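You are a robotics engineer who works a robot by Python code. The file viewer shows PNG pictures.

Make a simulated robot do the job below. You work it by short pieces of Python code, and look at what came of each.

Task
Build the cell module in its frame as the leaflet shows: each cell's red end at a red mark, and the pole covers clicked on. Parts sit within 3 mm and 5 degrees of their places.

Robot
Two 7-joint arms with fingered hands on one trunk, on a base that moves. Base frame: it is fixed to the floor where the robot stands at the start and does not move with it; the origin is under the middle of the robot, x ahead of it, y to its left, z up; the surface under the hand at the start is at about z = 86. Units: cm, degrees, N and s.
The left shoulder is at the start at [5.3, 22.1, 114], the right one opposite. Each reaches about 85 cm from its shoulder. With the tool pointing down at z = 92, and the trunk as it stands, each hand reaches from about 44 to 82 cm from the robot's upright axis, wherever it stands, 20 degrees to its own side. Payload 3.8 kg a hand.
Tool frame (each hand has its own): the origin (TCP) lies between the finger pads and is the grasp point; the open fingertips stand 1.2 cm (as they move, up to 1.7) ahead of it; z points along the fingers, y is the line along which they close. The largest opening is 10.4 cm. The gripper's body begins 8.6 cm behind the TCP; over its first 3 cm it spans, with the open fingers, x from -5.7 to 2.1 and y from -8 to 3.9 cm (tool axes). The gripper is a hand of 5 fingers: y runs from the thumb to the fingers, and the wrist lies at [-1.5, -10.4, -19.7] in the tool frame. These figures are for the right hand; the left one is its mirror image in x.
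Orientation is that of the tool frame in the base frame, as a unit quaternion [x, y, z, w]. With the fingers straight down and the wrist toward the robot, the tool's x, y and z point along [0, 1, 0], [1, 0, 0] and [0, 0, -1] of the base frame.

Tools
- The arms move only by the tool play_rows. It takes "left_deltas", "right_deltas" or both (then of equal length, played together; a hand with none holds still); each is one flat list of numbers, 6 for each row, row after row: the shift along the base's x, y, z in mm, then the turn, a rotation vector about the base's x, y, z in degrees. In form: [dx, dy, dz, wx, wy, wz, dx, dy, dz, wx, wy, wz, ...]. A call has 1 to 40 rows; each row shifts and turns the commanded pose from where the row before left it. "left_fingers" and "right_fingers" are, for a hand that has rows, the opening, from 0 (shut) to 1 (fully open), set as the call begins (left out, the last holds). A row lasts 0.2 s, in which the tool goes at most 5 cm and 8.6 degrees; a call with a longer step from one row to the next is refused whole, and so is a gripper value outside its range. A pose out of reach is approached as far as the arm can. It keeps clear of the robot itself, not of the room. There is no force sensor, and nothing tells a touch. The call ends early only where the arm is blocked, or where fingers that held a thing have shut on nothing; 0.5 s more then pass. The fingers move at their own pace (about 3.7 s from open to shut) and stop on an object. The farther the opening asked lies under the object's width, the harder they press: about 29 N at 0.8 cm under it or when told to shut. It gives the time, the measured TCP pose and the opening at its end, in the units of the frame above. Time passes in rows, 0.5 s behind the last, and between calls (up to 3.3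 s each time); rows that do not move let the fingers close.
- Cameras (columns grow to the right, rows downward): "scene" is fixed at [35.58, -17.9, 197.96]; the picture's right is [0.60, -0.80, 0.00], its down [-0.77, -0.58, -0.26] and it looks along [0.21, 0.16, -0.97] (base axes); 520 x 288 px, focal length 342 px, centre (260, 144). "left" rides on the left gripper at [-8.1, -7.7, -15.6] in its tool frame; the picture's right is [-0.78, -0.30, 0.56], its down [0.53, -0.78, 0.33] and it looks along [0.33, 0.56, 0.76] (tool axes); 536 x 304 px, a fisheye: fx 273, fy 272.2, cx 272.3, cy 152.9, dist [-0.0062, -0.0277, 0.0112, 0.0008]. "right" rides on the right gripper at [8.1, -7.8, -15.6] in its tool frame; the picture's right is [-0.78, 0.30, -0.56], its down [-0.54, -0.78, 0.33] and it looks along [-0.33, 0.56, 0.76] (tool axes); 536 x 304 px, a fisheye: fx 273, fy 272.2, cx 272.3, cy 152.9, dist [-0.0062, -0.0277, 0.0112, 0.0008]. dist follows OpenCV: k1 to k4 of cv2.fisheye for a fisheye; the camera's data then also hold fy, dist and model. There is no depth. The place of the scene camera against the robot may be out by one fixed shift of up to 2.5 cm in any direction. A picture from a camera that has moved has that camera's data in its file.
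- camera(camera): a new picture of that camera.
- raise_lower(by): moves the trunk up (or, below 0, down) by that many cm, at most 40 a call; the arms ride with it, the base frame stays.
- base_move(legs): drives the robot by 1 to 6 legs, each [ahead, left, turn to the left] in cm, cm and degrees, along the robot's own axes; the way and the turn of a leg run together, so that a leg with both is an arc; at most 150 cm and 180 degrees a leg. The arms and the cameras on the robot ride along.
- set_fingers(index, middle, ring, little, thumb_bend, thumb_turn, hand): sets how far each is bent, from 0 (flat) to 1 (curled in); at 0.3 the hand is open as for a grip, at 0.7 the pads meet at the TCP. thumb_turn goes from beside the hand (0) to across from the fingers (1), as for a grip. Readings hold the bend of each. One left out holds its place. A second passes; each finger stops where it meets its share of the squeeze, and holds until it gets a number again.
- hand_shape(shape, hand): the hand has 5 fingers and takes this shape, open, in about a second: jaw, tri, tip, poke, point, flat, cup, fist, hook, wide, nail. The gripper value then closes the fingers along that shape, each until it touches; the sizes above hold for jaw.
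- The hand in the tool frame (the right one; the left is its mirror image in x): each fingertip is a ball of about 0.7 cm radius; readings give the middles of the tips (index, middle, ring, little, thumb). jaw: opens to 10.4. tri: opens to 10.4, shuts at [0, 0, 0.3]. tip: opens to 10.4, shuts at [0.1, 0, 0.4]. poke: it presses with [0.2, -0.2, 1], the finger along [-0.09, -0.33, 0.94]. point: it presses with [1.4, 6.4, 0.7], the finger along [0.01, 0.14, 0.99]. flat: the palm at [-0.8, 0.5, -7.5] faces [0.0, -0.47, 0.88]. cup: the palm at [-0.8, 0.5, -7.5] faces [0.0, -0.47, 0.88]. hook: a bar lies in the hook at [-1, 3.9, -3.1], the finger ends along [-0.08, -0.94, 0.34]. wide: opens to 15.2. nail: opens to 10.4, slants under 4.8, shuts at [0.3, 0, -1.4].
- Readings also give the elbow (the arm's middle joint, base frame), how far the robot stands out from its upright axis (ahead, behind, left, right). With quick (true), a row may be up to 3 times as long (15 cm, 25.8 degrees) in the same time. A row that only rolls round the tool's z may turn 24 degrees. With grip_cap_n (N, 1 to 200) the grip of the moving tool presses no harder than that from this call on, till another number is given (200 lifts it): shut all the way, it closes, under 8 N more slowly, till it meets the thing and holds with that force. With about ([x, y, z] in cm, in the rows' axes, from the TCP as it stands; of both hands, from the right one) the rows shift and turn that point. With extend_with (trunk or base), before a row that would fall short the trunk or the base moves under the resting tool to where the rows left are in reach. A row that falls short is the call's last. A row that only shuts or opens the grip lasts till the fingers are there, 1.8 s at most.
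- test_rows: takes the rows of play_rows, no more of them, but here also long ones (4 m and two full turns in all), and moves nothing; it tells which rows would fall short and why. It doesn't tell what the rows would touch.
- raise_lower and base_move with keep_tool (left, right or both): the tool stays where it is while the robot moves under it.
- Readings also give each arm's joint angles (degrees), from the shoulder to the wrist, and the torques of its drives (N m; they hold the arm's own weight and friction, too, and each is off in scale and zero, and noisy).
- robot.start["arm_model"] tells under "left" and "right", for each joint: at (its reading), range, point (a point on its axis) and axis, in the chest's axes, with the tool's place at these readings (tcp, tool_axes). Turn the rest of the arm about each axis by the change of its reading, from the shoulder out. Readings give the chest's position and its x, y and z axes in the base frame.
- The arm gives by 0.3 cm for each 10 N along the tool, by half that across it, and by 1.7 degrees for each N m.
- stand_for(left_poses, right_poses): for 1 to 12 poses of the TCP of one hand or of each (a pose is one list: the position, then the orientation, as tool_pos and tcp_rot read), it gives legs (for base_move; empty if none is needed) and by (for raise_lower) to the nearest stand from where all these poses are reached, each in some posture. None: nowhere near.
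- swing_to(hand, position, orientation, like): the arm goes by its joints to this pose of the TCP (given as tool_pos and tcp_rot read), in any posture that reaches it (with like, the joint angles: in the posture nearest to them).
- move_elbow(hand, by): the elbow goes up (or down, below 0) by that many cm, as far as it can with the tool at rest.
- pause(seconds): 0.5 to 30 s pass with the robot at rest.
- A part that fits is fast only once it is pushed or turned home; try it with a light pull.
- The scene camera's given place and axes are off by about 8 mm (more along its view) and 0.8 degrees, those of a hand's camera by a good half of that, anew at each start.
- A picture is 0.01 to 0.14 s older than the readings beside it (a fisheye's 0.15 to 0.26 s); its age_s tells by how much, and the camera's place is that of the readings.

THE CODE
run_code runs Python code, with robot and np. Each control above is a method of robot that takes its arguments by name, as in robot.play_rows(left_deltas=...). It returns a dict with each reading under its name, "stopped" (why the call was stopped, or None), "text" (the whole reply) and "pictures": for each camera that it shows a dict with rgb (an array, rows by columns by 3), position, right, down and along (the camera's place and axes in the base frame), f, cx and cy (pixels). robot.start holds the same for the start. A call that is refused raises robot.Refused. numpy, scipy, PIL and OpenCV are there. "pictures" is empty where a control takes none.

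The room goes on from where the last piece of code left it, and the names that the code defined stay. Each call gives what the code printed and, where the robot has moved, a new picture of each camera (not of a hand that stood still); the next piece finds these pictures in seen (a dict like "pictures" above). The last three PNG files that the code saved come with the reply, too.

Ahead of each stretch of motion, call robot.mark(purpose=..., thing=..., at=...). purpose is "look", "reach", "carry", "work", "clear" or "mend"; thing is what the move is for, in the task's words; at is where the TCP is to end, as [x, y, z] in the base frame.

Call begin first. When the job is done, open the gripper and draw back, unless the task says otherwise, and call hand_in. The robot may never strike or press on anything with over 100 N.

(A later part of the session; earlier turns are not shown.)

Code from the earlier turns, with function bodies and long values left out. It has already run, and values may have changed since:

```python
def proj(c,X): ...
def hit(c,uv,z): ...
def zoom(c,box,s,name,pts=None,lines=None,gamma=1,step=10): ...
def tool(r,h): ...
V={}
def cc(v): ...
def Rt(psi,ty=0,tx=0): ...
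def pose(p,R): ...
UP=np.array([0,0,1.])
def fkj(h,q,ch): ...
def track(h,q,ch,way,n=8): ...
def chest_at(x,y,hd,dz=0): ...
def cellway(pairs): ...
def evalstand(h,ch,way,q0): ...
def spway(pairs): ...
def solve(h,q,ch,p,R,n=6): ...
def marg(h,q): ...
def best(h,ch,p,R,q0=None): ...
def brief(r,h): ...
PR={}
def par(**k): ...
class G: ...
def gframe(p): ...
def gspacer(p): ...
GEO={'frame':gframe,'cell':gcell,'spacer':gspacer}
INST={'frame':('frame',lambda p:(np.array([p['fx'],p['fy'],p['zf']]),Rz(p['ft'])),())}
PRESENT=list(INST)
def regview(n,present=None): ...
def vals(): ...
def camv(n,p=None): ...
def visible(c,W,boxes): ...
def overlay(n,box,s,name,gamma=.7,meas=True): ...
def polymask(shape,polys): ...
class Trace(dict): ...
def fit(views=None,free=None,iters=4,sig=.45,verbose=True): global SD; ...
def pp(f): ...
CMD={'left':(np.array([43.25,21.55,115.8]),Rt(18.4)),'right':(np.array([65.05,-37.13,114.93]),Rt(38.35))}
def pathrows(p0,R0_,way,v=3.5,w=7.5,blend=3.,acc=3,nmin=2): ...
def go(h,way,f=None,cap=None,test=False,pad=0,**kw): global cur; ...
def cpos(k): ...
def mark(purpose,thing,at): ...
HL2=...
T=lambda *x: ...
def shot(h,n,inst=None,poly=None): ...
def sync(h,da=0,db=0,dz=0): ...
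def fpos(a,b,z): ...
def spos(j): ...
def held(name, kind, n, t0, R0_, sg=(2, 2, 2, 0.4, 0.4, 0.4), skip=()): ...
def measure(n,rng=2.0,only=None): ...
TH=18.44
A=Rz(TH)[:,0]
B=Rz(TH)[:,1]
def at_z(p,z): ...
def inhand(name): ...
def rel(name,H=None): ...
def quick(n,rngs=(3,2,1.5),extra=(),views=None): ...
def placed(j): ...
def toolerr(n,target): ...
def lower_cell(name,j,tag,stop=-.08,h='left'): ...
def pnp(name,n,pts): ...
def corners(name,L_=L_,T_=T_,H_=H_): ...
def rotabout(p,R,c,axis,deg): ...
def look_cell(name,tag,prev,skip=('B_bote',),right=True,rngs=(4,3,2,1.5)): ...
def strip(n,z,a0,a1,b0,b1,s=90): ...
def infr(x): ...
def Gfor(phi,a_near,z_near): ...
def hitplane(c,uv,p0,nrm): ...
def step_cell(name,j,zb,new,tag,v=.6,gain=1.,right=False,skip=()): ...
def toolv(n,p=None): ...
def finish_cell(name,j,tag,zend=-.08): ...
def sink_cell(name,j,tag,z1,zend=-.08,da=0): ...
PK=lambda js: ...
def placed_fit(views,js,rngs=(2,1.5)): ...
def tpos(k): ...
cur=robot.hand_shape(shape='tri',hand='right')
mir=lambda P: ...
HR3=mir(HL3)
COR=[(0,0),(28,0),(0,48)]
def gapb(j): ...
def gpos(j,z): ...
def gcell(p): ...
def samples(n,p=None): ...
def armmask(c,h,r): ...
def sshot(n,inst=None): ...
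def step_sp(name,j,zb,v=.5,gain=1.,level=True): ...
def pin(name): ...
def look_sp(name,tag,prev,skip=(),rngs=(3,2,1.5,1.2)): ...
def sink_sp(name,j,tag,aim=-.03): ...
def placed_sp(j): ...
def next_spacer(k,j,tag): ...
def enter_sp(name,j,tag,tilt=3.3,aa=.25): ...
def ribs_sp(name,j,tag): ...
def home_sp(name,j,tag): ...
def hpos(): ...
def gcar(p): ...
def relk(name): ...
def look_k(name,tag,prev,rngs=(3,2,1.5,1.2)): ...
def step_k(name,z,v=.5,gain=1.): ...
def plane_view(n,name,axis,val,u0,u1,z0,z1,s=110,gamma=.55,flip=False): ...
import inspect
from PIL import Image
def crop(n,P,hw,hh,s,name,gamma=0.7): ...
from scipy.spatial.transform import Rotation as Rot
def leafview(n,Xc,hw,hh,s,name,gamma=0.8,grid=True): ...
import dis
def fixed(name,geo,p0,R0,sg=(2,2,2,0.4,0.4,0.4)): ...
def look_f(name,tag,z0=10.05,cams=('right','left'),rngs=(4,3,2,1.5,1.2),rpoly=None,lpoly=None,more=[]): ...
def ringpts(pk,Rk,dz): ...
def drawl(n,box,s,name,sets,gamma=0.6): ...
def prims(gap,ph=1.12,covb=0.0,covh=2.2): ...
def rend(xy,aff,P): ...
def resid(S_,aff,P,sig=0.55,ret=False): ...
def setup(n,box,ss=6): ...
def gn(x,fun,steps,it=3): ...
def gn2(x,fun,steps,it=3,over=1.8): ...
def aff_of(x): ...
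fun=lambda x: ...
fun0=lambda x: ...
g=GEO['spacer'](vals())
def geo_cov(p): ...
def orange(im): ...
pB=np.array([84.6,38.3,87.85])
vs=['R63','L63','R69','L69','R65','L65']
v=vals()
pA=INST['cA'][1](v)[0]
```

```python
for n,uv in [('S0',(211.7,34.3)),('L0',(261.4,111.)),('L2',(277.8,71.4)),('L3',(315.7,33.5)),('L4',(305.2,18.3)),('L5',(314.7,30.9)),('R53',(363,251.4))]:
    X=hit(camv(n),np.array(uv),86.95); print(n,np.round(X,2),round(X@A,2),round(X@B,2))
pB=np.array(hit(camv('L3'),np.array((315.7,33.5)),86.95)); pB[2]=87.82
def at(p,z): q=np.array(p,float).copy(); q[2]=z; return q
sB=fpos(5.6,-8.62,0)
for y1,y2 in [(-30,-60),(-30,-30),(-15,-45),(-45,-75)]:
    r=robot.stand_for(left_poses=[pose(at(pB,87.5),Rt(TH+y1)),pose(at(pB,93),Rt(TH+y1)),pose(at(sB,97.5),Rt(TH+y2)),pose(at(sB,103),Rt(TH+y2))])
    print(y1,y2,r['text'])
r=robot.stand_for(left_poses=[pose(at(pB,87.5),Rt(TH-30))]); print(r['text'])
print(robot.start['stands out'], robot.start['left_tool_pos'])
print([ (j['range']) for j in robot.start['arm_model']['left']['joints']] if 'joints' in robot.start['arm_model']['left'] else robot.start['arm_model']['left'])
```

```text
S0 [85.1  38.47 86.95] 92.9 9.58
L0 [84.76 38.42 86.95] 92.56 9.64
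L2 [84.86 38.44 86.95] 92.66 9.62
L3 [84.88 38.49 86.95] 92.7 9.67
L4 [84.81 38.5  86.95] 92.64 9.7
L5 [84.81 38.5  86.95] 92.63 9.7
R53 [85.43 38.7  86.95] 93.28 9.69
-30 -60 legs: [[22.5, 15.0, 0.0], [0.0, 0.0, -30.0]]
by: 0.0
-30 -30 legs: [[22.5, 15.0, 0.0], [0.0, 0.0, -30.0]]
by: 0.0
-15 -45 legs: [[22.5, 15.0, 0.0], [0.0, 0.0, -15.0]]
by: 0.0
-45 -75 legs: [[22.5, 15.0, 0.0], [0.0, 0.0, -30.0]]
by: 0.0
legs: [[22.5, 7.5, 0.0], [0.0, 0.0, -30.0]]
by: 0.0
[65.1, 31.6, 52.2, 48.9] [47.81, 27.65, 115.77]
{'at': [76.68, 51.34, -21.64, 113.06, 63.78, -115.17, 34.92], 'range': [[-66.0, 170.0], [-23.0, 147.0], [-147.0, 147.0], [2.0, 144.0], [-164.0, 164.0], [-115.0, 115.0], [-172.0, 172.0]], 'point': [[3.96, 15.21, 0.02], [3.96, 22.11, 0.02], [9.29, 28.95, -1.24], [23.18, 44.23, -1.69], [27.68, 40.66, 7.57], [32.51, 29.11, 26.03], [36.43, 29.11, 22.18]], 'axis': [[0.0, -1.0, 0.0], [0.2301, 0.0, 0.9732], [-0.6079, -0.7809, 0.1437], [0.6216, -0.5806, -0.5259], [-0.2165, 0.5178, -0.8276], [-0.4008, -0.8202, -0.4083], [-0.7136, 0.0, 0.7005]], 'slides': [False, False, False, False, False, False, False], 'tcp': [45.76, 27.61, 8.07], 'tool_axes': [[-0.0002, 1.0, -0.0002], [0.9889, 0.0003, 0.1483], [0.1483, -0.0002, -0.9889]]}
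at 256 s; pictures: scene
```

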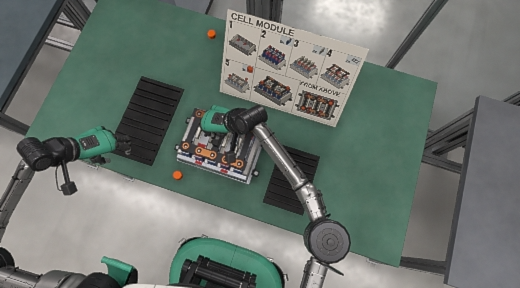

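```python
q0=np.array(cur['left_joint angles'])
print(best('left',chest_at(6.63,-19.65,18.4),at(pA,87.55),Rt(TH-100,6),q0))
sA=fpos(-5.6,8.62,0)
for y in (-60,-80,-90,-100):
    print(y,best('left',chest_at(6.63,-19.65,18.4),at(sA,98.3),Rt(TH+y,6),q0),best('left',chest_at(6.63,-19.65,18.4),at(pA,87.55),Rt(TH+y,6),q0))
print(np.round(Rt(TH-100,6)[:,2]@np.array([A,B,UP]).T,2),np.round(Rt(TH-100,0,6)[:,2]@np.array([A,B,UP]).T,2))
c=camv('S63')
for z in (86,100,115,125): 
    X=hit(c,np.array([160.,283]),z); print(z,round(X@A,1),round(X@B,1))
Image.fromarray(np.asarray(V['S0']['c']['rgb'])).resize((1560,864),Image.BICUBIC).save('a.png')
Image.fromarray(np.asarray(V['L33']['c']['rgb'])).resize((1608,912),Image.BICUBIC).save('b.png')
```

```text
(np.float64(28.078377821363844), array([ 25.01,  60.39, -15.7 , 115.92,  97.48, -85.01, -68.09]), array([  3.51,  28.96, 100.33]))
-60 (np.float64(28.187787323463354), array([ 45.79,  52.88, -18.7 , 115.81,  79.47, -86.26, -21.42]), array([ 10.24,  28.8 , 101.1 ])) (np.float64(12.49124223050896), array([ 16.96,  86.82, -20.55, 131.51,  87.24, -46.29, -22.49]), array([ -1.48,  31.63, 111.8 ]))
-80 (np.float64(36.71107372889111), array([ 65.68,  63.23, -43.87, 107.29, 101.76, -78.18, -43.88]), array([  9.84,  31.23, 107.69])) (np.float64(20.20038040484451), array([ 27.82,  79.6 , -27.68, 123.8 , 100.79, -58.68, -50.75]), array([  0.17,  31.52, 108.64]))
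-90 (np.float64(41.2845318262829), array([ 95.37,  66.96, -79.71, 102.72, 118.02, -71.83, -58.99]), array([ 10.  ,  31.9 , 113.78])) (np.float64(24.169826269991887), array([ 30.3 ,  74.4 , -27.64, 119.83, 103.19, -67.55, -60.99]), array([  1.51,  31.21, 106.47]))
-100 (np.float64(39.318388337380114), array([101.31,  64.1 , -86.97,  98.08, 124.11, -75.68, -70.49]), array([ 11.45,  31.59, 114.93])) (np.float64(28.078377821363844), array([ 25.01,  60.39, -15.7 , 115.92,  97.48, -85.01, -68.09]), array([  3.51,  28.96, 100.33]))
[ 0.1  -0.02 -0.99] [ 0.02  0.1  -0.99]
86 7.7 -5.5
100 10.4 -8.6
115 13.3 -11.9
125 15.2 -14.1
at 256 s; pictures: a.png, b.png
```

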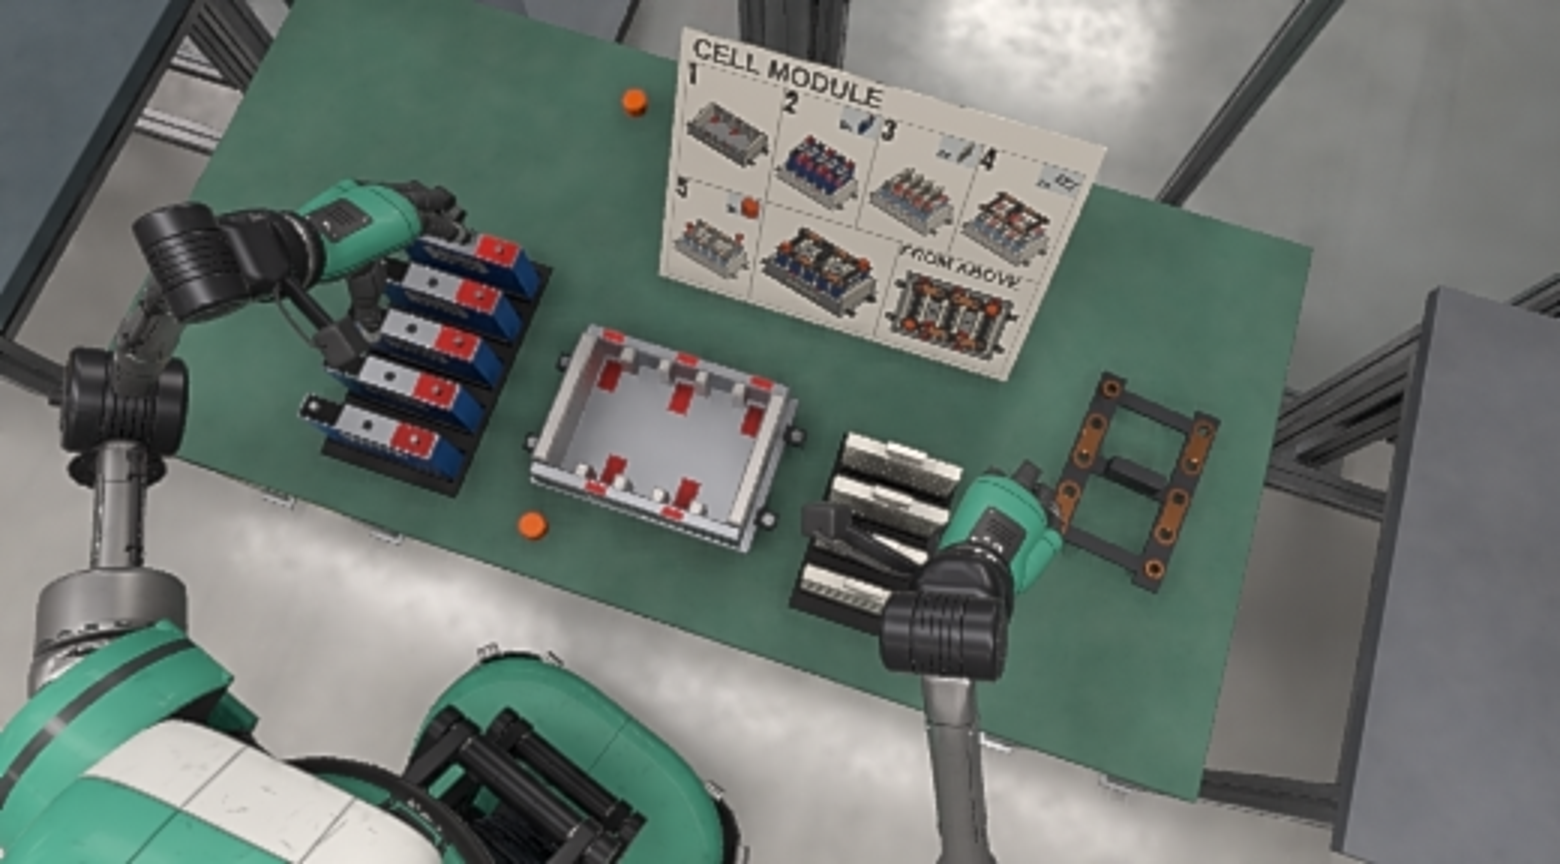

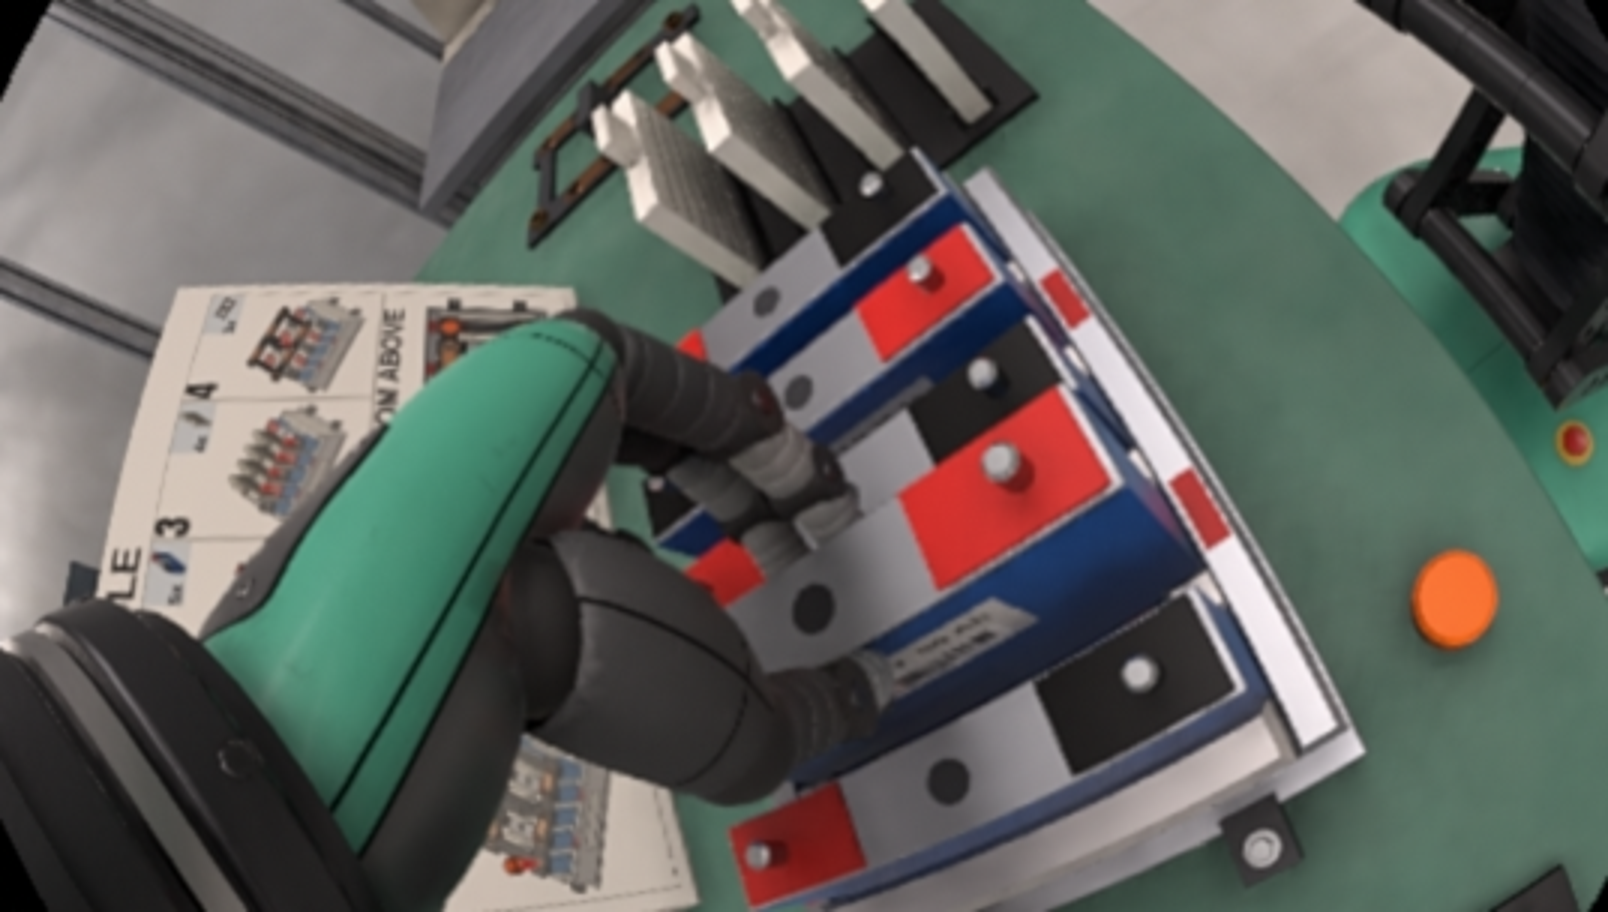

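```python
def go2(spec,cap=None,pad=0):
    global cur
    Ds={}
    for h,(way,f,kw) in spec.items():
        Ds[h]=np.asarray(pathrows(*CMD[h],way,**kw)) if way else np.zeros((1,6))
    n=max(len(D) for D in Ds.values())+pad
    args={}
    for h,D in Ds.items():
        D=np.vstack([D,np.zeros((n-len(D),6))]); args[h+'_deltas']=[float(x) for x in (D*[10,10,10,1,1,1]).ravel()]
    t=robot.test_rows(**args)['text']
    if 'every row' not in t or 'short' in t: print(t); raise RuntimeError('not in reach')
    for h,(way,f,kw) in spec.items():
        if f is not None: args[h+'_fingers']=f
    if cap is not None: args['grip_cap_n']=cap
    cur=robot.play_rows(**args)
    for h,(way,f,kw) in spec.items():
        if way: CMD[h]=(np.array(way[-1][0],float),way[-1][1])
        p,R=tool(cur,h); e=p-CMD[h][0]
        print(h,n,'rows t',cur['time'],'stop',cur['stopped'],'pos',p,'err',np.round([e@A,e@B,e[2]],2),'rot',np.round(np.degrees(Rot.from_matrix(R@CMD[h][1].T).as_rotvec()),2),'w',cur[h+'_width'],'\n q',cur[h+'_joint angles'],'tq',cur[h+'_joint torques'],'elbow',cur[h+'_elbow'])
    return cur
RA=Rt(TH-100,6)
gA=at(pA,87.45)-0.1*RA[:,1]-0.04*A
pr,Rr=CMD['right']
wr=[(at(pr,101.2),Rr,1.0),(at(pr,105.0),Rr,2.0),(at(fpos(-1,-17,0),106),Rr,3.2)]
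wl=[(at(gA,97)-0.7*A+1.5*B,RA,2.5),(at(gA,92.0)-0.2*A,RA,1.8)]
D=np.asarray(pathrows(*CMD['right'],wr,blend=2.0)); print(np.round(np.cumsum(D,0)[:,:3]@np.array([A,B,UP]).T,1))
D=np.asarray(pathrows(*CMD['left'],wl)); print(len(D),np.round(D.sum(0),1))
mark('reach','pole cover',wl[-1][0])
go2({'right':(wr,None,dict(blend=2.0)),'left':(wl,0.42,{})})
vs=look_f('kf3','71',more=['cA'],rpoly=[HR3,COR],lpoly=[HL2])
print(infr(INST['cA'][1](vals())[0]),toolerr('L71',CMD['left'][0]))
overlay('R71',(100,30,300,200),6,'a.png'); overlay('L71',(130,40,400,280),4,'b.png')
```

```text
[[  0.    0.    0.3]
 [  0.    0.    0.9]
 [  0.    0.    1.9]
 [  0.    0.    3. ]
 [  0.    0.    4.5]
 [ -0.   -0.7   5.9]
 [ -0.2  -2.4   6.8]
 [ -0.4  -5.    7.2]
 [ -0.6  -8.    7.4]
 [ -0.8 -11.    7.5]
 [ -1.  -14.    7.7]
 [ -1.2 -16.    7.8]
 [ -1.2 -17.    7.9]]
14 [  5.2 -12.6 -12.    4.   -4.9 -61.9]
right 14 rows t 259.0 stop None pos [ 58.31  -7.89 106.06] err [-0.06 -0.4   0.06] rot [0.19 0.26 0.09] w 0.0 
 q [107.3, 35.9, -83.7, 81.3, 121.2, -75.2, -44.1] tq [18.64, -0.57, 6.01, -1.04, 0.48, 0.61, 0.02] elbow [46.76, -45.17, 118.41]
left 14 rows t 259.0 stop None pos [37.07 14.16 92.01] err [-0.2  -0.09  0.01] rot [-0.22  0.01  0.05] w 4.21 
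 q [121.4, 78.9, -119.0, 117.4, 124.9, -62.8, -75.1] tq [12.61, -4.29, 6.0, 0.34, 0.6, 0.12, 0.0] elbow [3.28, 32.27, 116.48]
kf3 abz [ 0.07 -0.12 10.15] rot [-0.17 -0.1  -0.01]
tool-target abz [-0.21 -0.12  0.04]
[-13.55  10.22   1.19] [-0.17 -0.18  0.04]
at 259 s; pictures: scene, right, left, a.png, b.png
```

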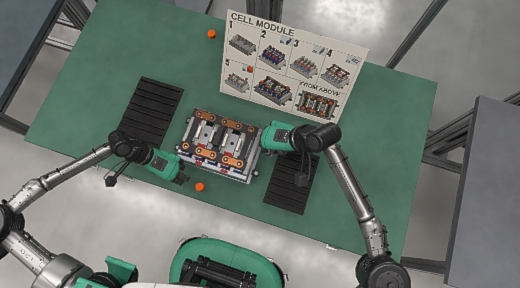

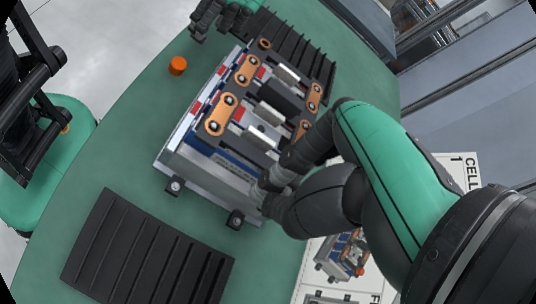

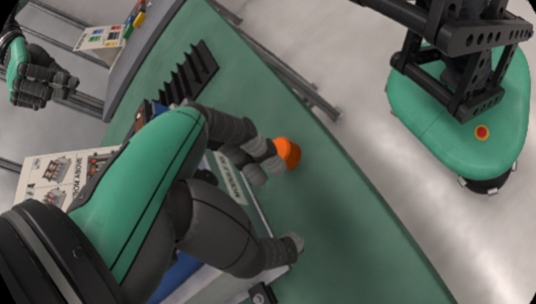

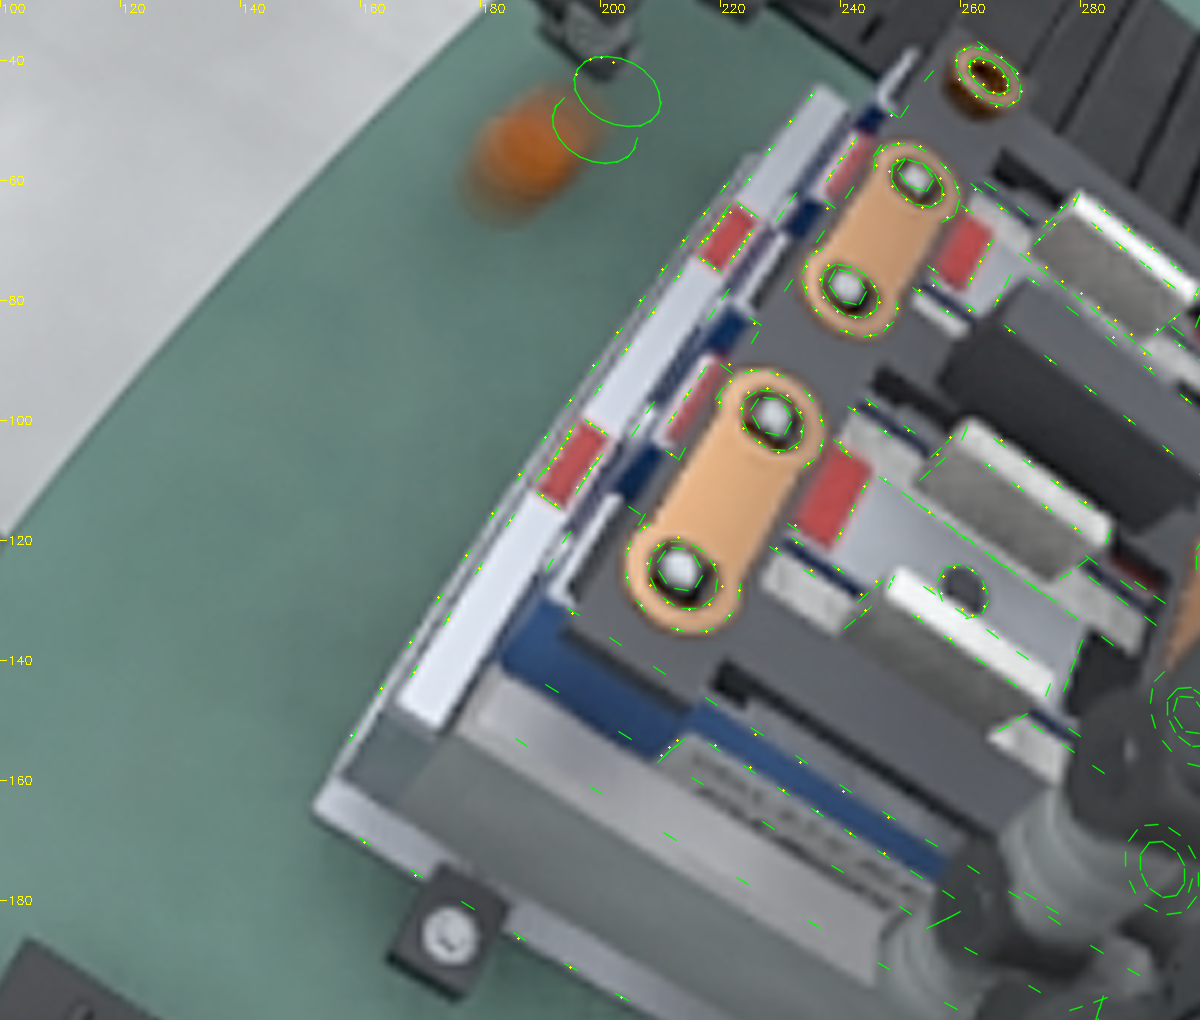

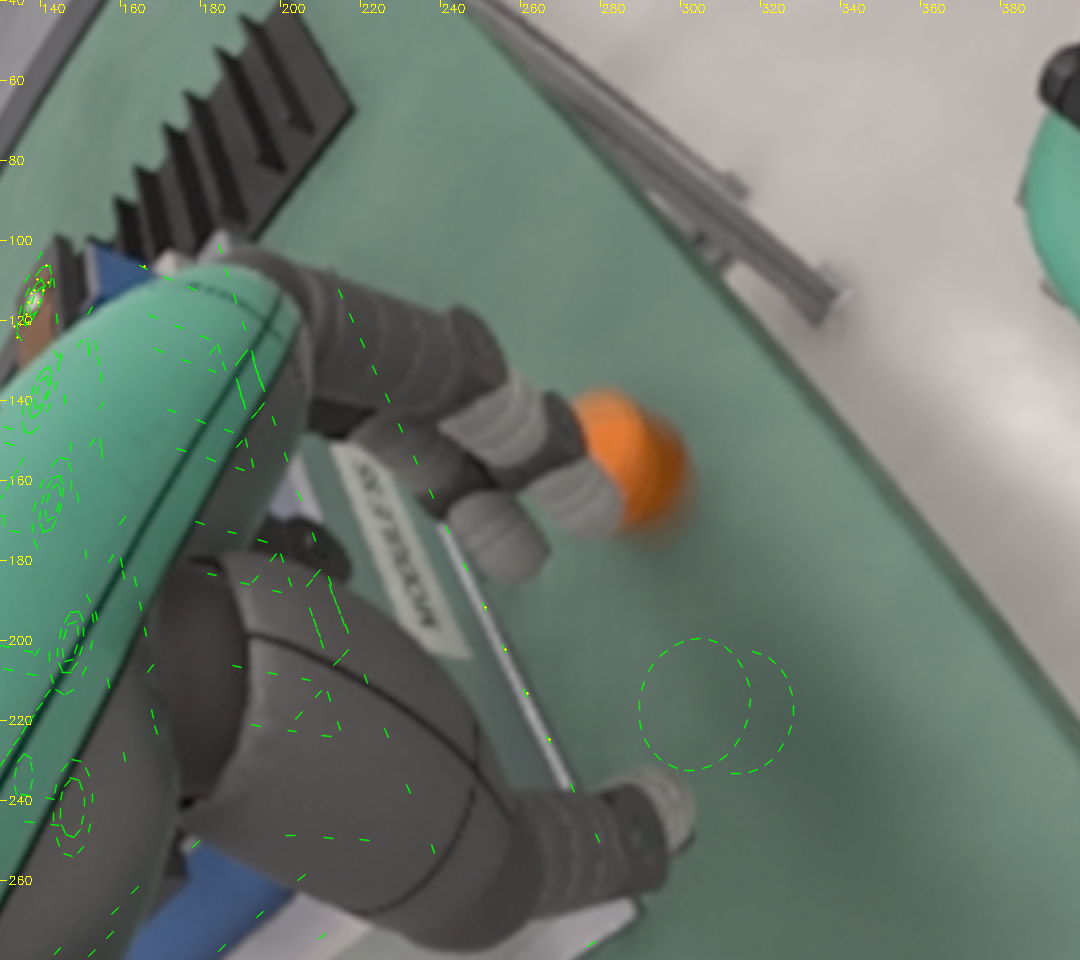

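```python
from scipy import ndimage as ni
def blobs(c,minpx=15):
    m=orange(c['rgb']); L,n=ni.label(m); out=[]
    for i in range(1,n+1):
        yy,xx=np.nonzero(L==i)
        if len(yy)>=minpx: out.append((np.array([xx.mean()+.5,yy.mean()+.5]),len(yy)))
    return out
vs=look_f('kf4','72',rpoly=[HR3,COR],lpoly=[HL2])
sshot('S72',list(PRESENT)+['kf4'])
for n in ['R72','L72','S72']:
    for uv,k in blobs(V[n]['c']):
        print(n,np.round(uv,1),k,np.round(infr(hit(camv(n),uv,86.95)),2))
for k in seen: print(k,[(np.round(u,1),m) for u,m in blobs(seen[k])])
overlay('R72',(100,0,380,240),5,'a.png'); zoom(camv('L72'),(130,0,400,280),4,'b.png',gamma=0.7); zoom(camv('S72'),(100,80,330,230),6,'c.png',gamma=0.8)
```

```text
kf4 abz [ 0.06 -0.12 10.15] rot [-0.18 -0.1   0.02]
R72 [177.6  65.6] 247 [-14.65   3.69   0.38]
R72 [360.1 271.9] 33 [ 33.56 -12.24   0.38]
L72 [481.7 132.2] 81 [-28.26  15.03   0.38]
L72 [287.9 151.8] 561 [-15.2    3.66   0.38]
S72 [211.7  34.3] 54 [39.03 18.11  0.38]
S72 [250.   69.5] 18 [29.92  0.08  0.38]
S72 [205.6 115.8] 20 [8.41 8.87 0.38]
S72 [231.4 123.9] 23 [ 8.48 -0.54  0.38]
S72 [206.  152.8] 15 [-3.77  4.08  0.38]
S72 [232.7 161.6] 15 [-3.78 -5.38  0.38]
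S72 [199.8 186.7] 67 [-15.     1.93   0.38]
scene [(array([211.7,  34.3]), 54), (array([250. ,  69.5]), 18), (array([205.8, 115.9]), 22), (array([231.3, 123.8]), 22), (array([232.8, 161.6]), 15), (array([199.9, 186.7]), 68)]
right [(array([177.7,  65.8]), 253), (array([360.2, 272. ]), 33)]
left [(array([481.6, 132.3]), 80), (array([287.9, 151.8]), 561)]
at 259 s; pictures: a.png, b.png, c.png
```

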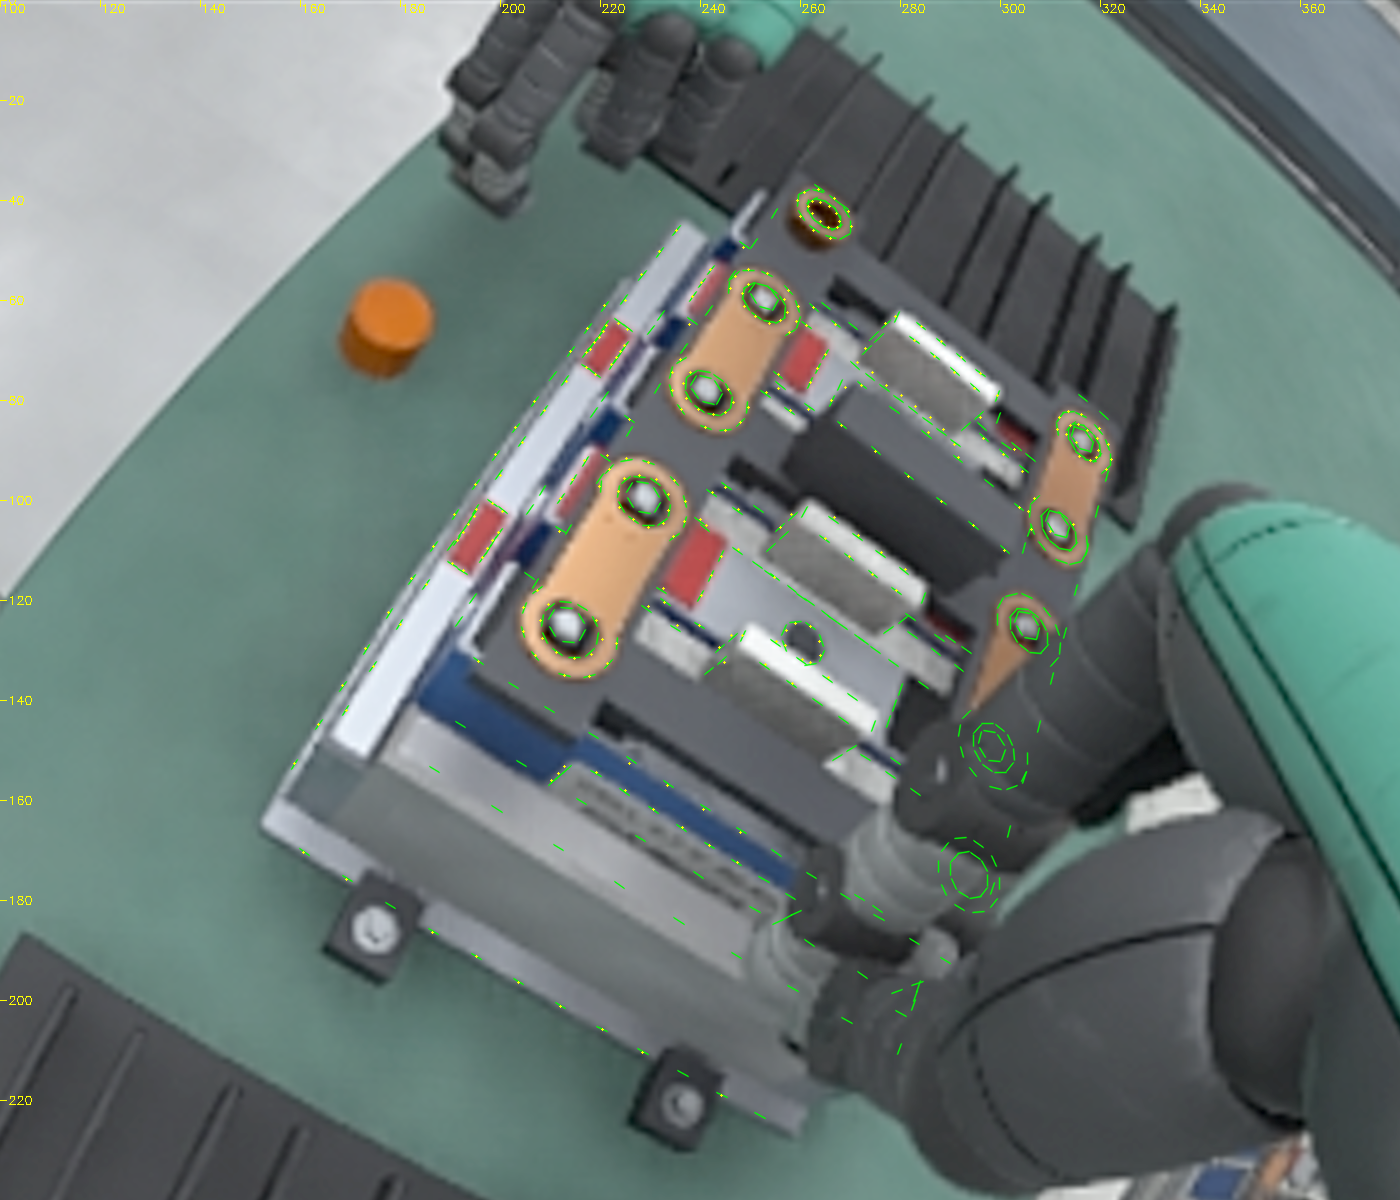

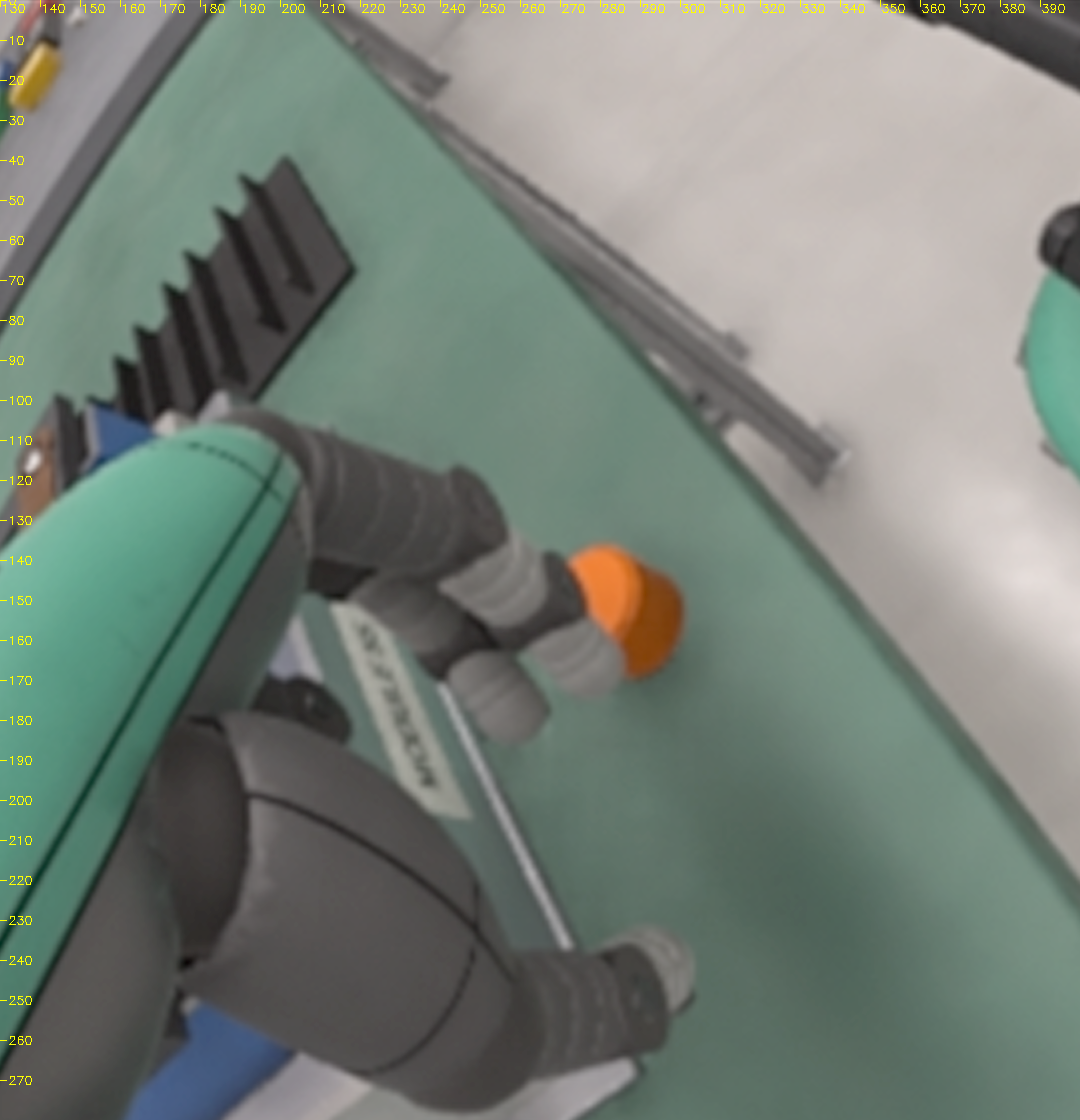

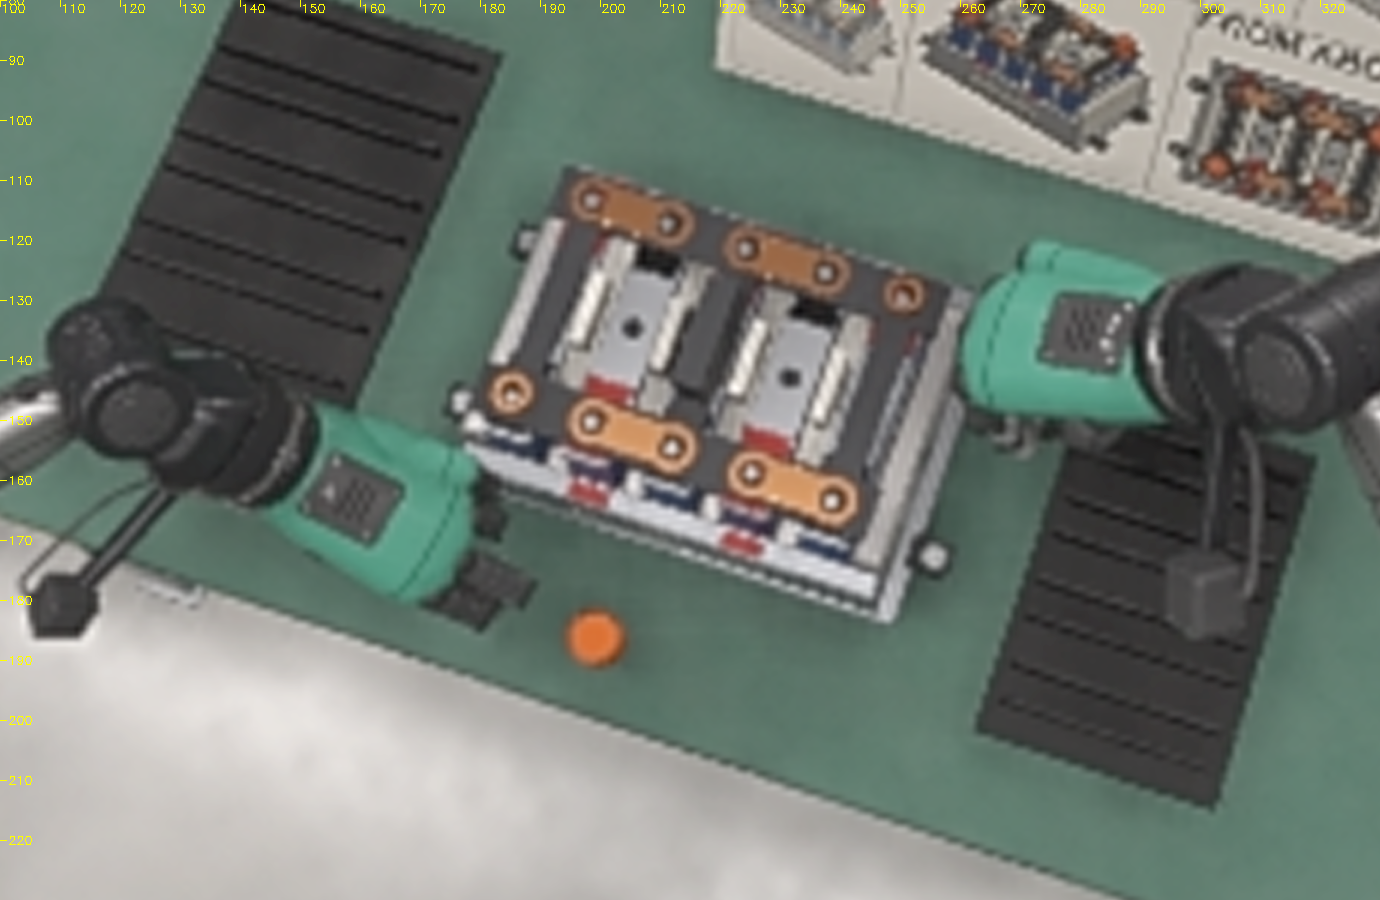

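```python
cur=robot.pause(seconds=0.5)
vs=look_f('kf5','73',rpoly=[HR3,COR],lpoly=[HL2])
sshot('S73',list(PRESENT)+['kf5'])
for n in ['R73','L73','S73']:
    for uv,k in blobs(V[n]['c'],40):
        print(n,np.round(uv,1),k,np.round(infr(hit(camv(n),uv,86.95)),2))
zoom(camv('R73'),(100,0,380,240),4,'a.png',gamma=0.7); zoom(camv('L73'),(130,0,400,280),3,'b.png',gamma=0.7)
```

```text
kf5 abz [ 0.08 -0.01 10.05] rot [ 0.11 -0.34 -0.01]
R73 [170.4  71.2] 260 [-14.95   1.87   0.38]
L73 [281.  139.5] 617 [-15.29   1.89   0.38]
L73 [481.6 132.2] 82 [-28.29  15.     0.38]
S73 [211.7  34.3] 54 [39.03 18.11  0.38]
S73 [200.5 187.2] 67 [-15.09   1.65   0.38]
at 260 s; pictures: scene, a.png, b.png
```

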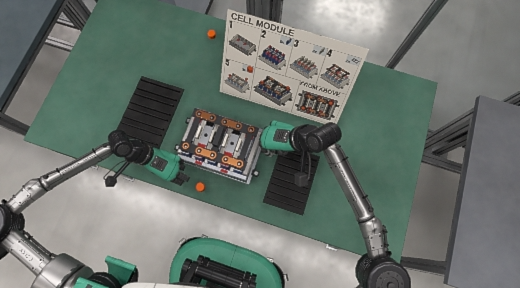

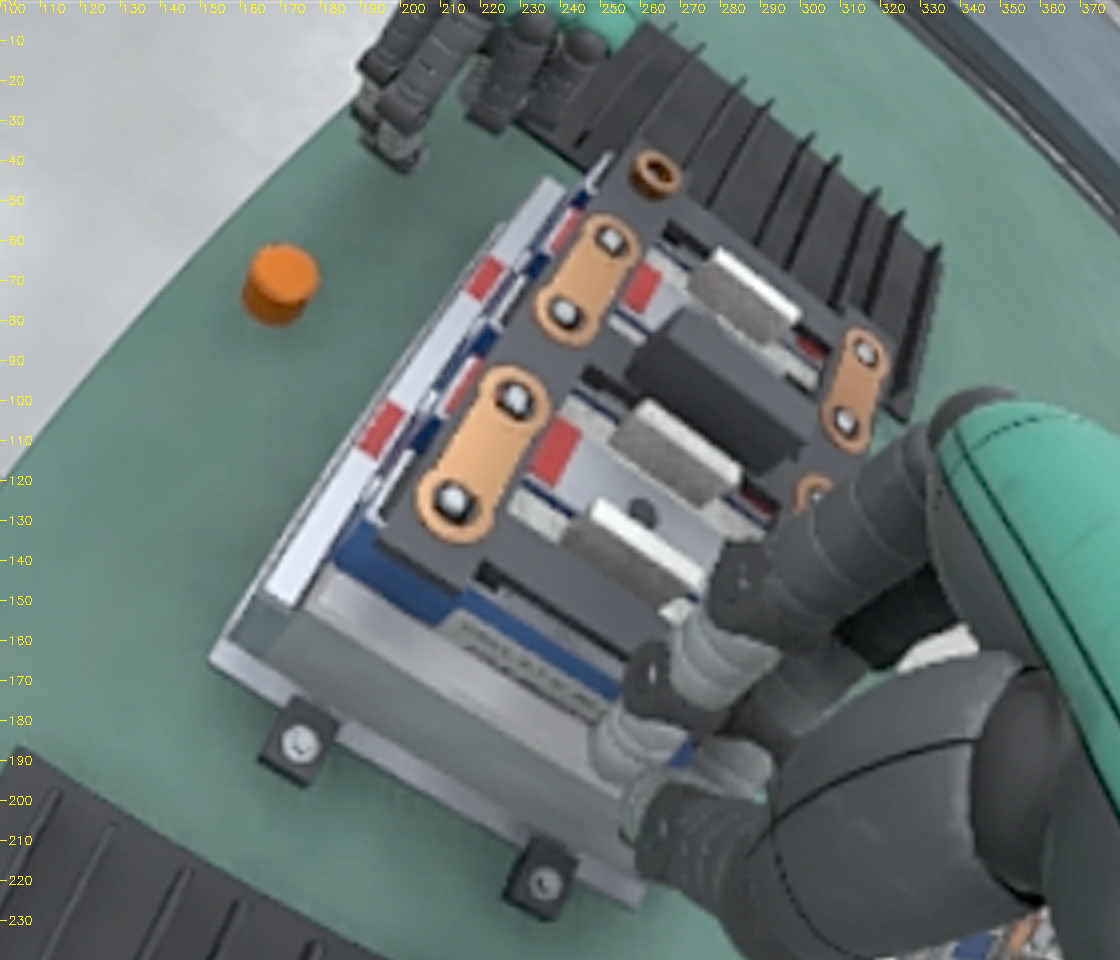

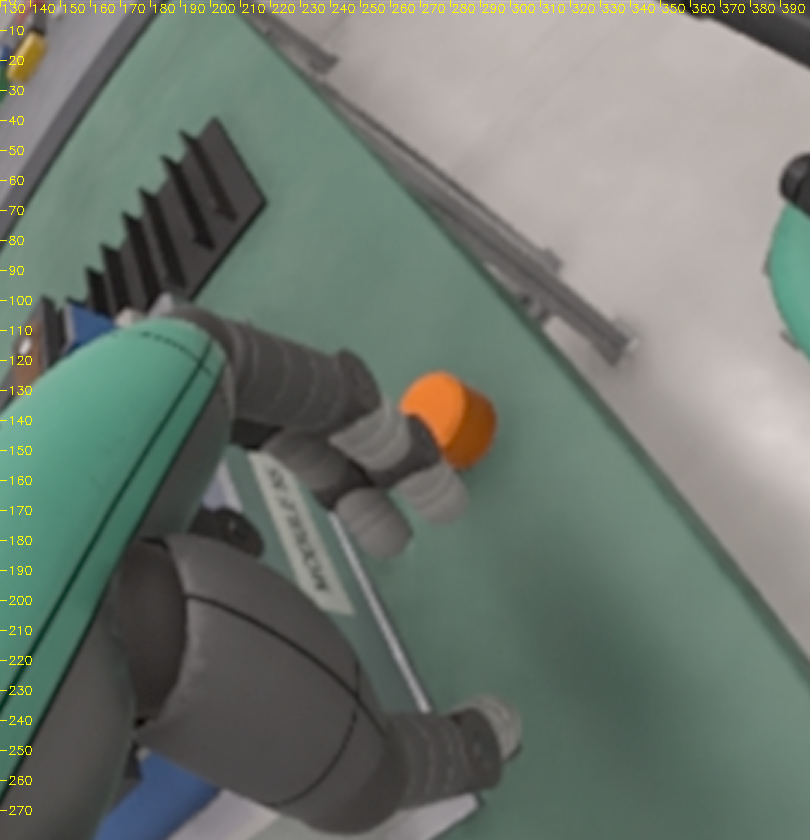

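```python
pA=at(fpos(-15.0,1.85,0),87.82)
fixed('cA2','cov',pA,np.eye(3),sg=(0.01,0.01,0.01,0.5,0.5,0.02))
for v in ['R73','L73']: V[v]['inst']=list(V[v]['inst'])+['cA2']
quick('R73',views=['R73','L73'],rngs=(3,2,1.5),extra=['cA2'])
pA=INST['cA2'][1](vals())[0]; print(infr(pA)); toolerr('L73',CMD['left'][0])
gA=at(pA,87.52)-0.1*RA[:,1]-0.04*A
off=0.15*A+0.05*B
mark('reach','pole cover',gA)
go2({'left':([(at(gA,91.3)+off,RA,2.5),(at(gA,89.6)+off,RA,1.0)],None,dict(blend=1.2)),'right':([],0.3,{})})
def look_c(tag,inst,free,cams=('left','right'),lp=None,rngs=(3,2,1.5,1.2)):
    vs=[]
    if 'left' in cams: shot('left','L'+tag,list(PRESENT)+inst,poly=lp or [HL2]); vs.append('L'+tag)
    if 'right' in cams: shot('right','R'+tag,list(PRESENT)+inst,poly=[HR3,COR]); vs.append('R'+tag)
    quick(vs[0],views=vs,rngs=rngs,extra=free)
    return vs
PRESENT.append('kf2')
look_c('74',['cA2'],[])
toolerr('L74',at(gA,89.6))
overlay('L74',(210,130,340,270),8,'a.png'); overlay('R74',(130,20,240,120),9,'b.png')
```

```text
[-15.04   1.79   1.26]
tool-target abz [-0.22 -0.09  0.06]
left 8 rows t 261.7 stop None pos [38.85  6.09 89.53] err [-0.18  0.08 -0.07] rot [-0.11  0.13  0.05] w 4.21 
 q [119.9, 67.2, -121.8, 122.4, 121.1, -49.1, -63.8] tq [13.25, -3.65, 6.0, 0.24, 0.5, 0.26, -0.02] elbow [9.13, 31.89, 117.69]
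right 8 rows t 261.7 stop None pos [ 58.31  -7.87 106.04] err [-0.06 -0.38  0.04] rot [0.08 0.24 0.09] w 3.1 
 q [107.6, 35.9, -83.6, 81.4, 121.2, -75.3, -44.0] tq [17.99, -0.02, 6.1, -0.84, 0.54, 0.67, 0.01] elbow [46.9, -45.47, 118.05]
tool-target abz [ 0.03 -0.15  0.02]
at 262 s; pictures: scene, right, left, a.png, b.png
```

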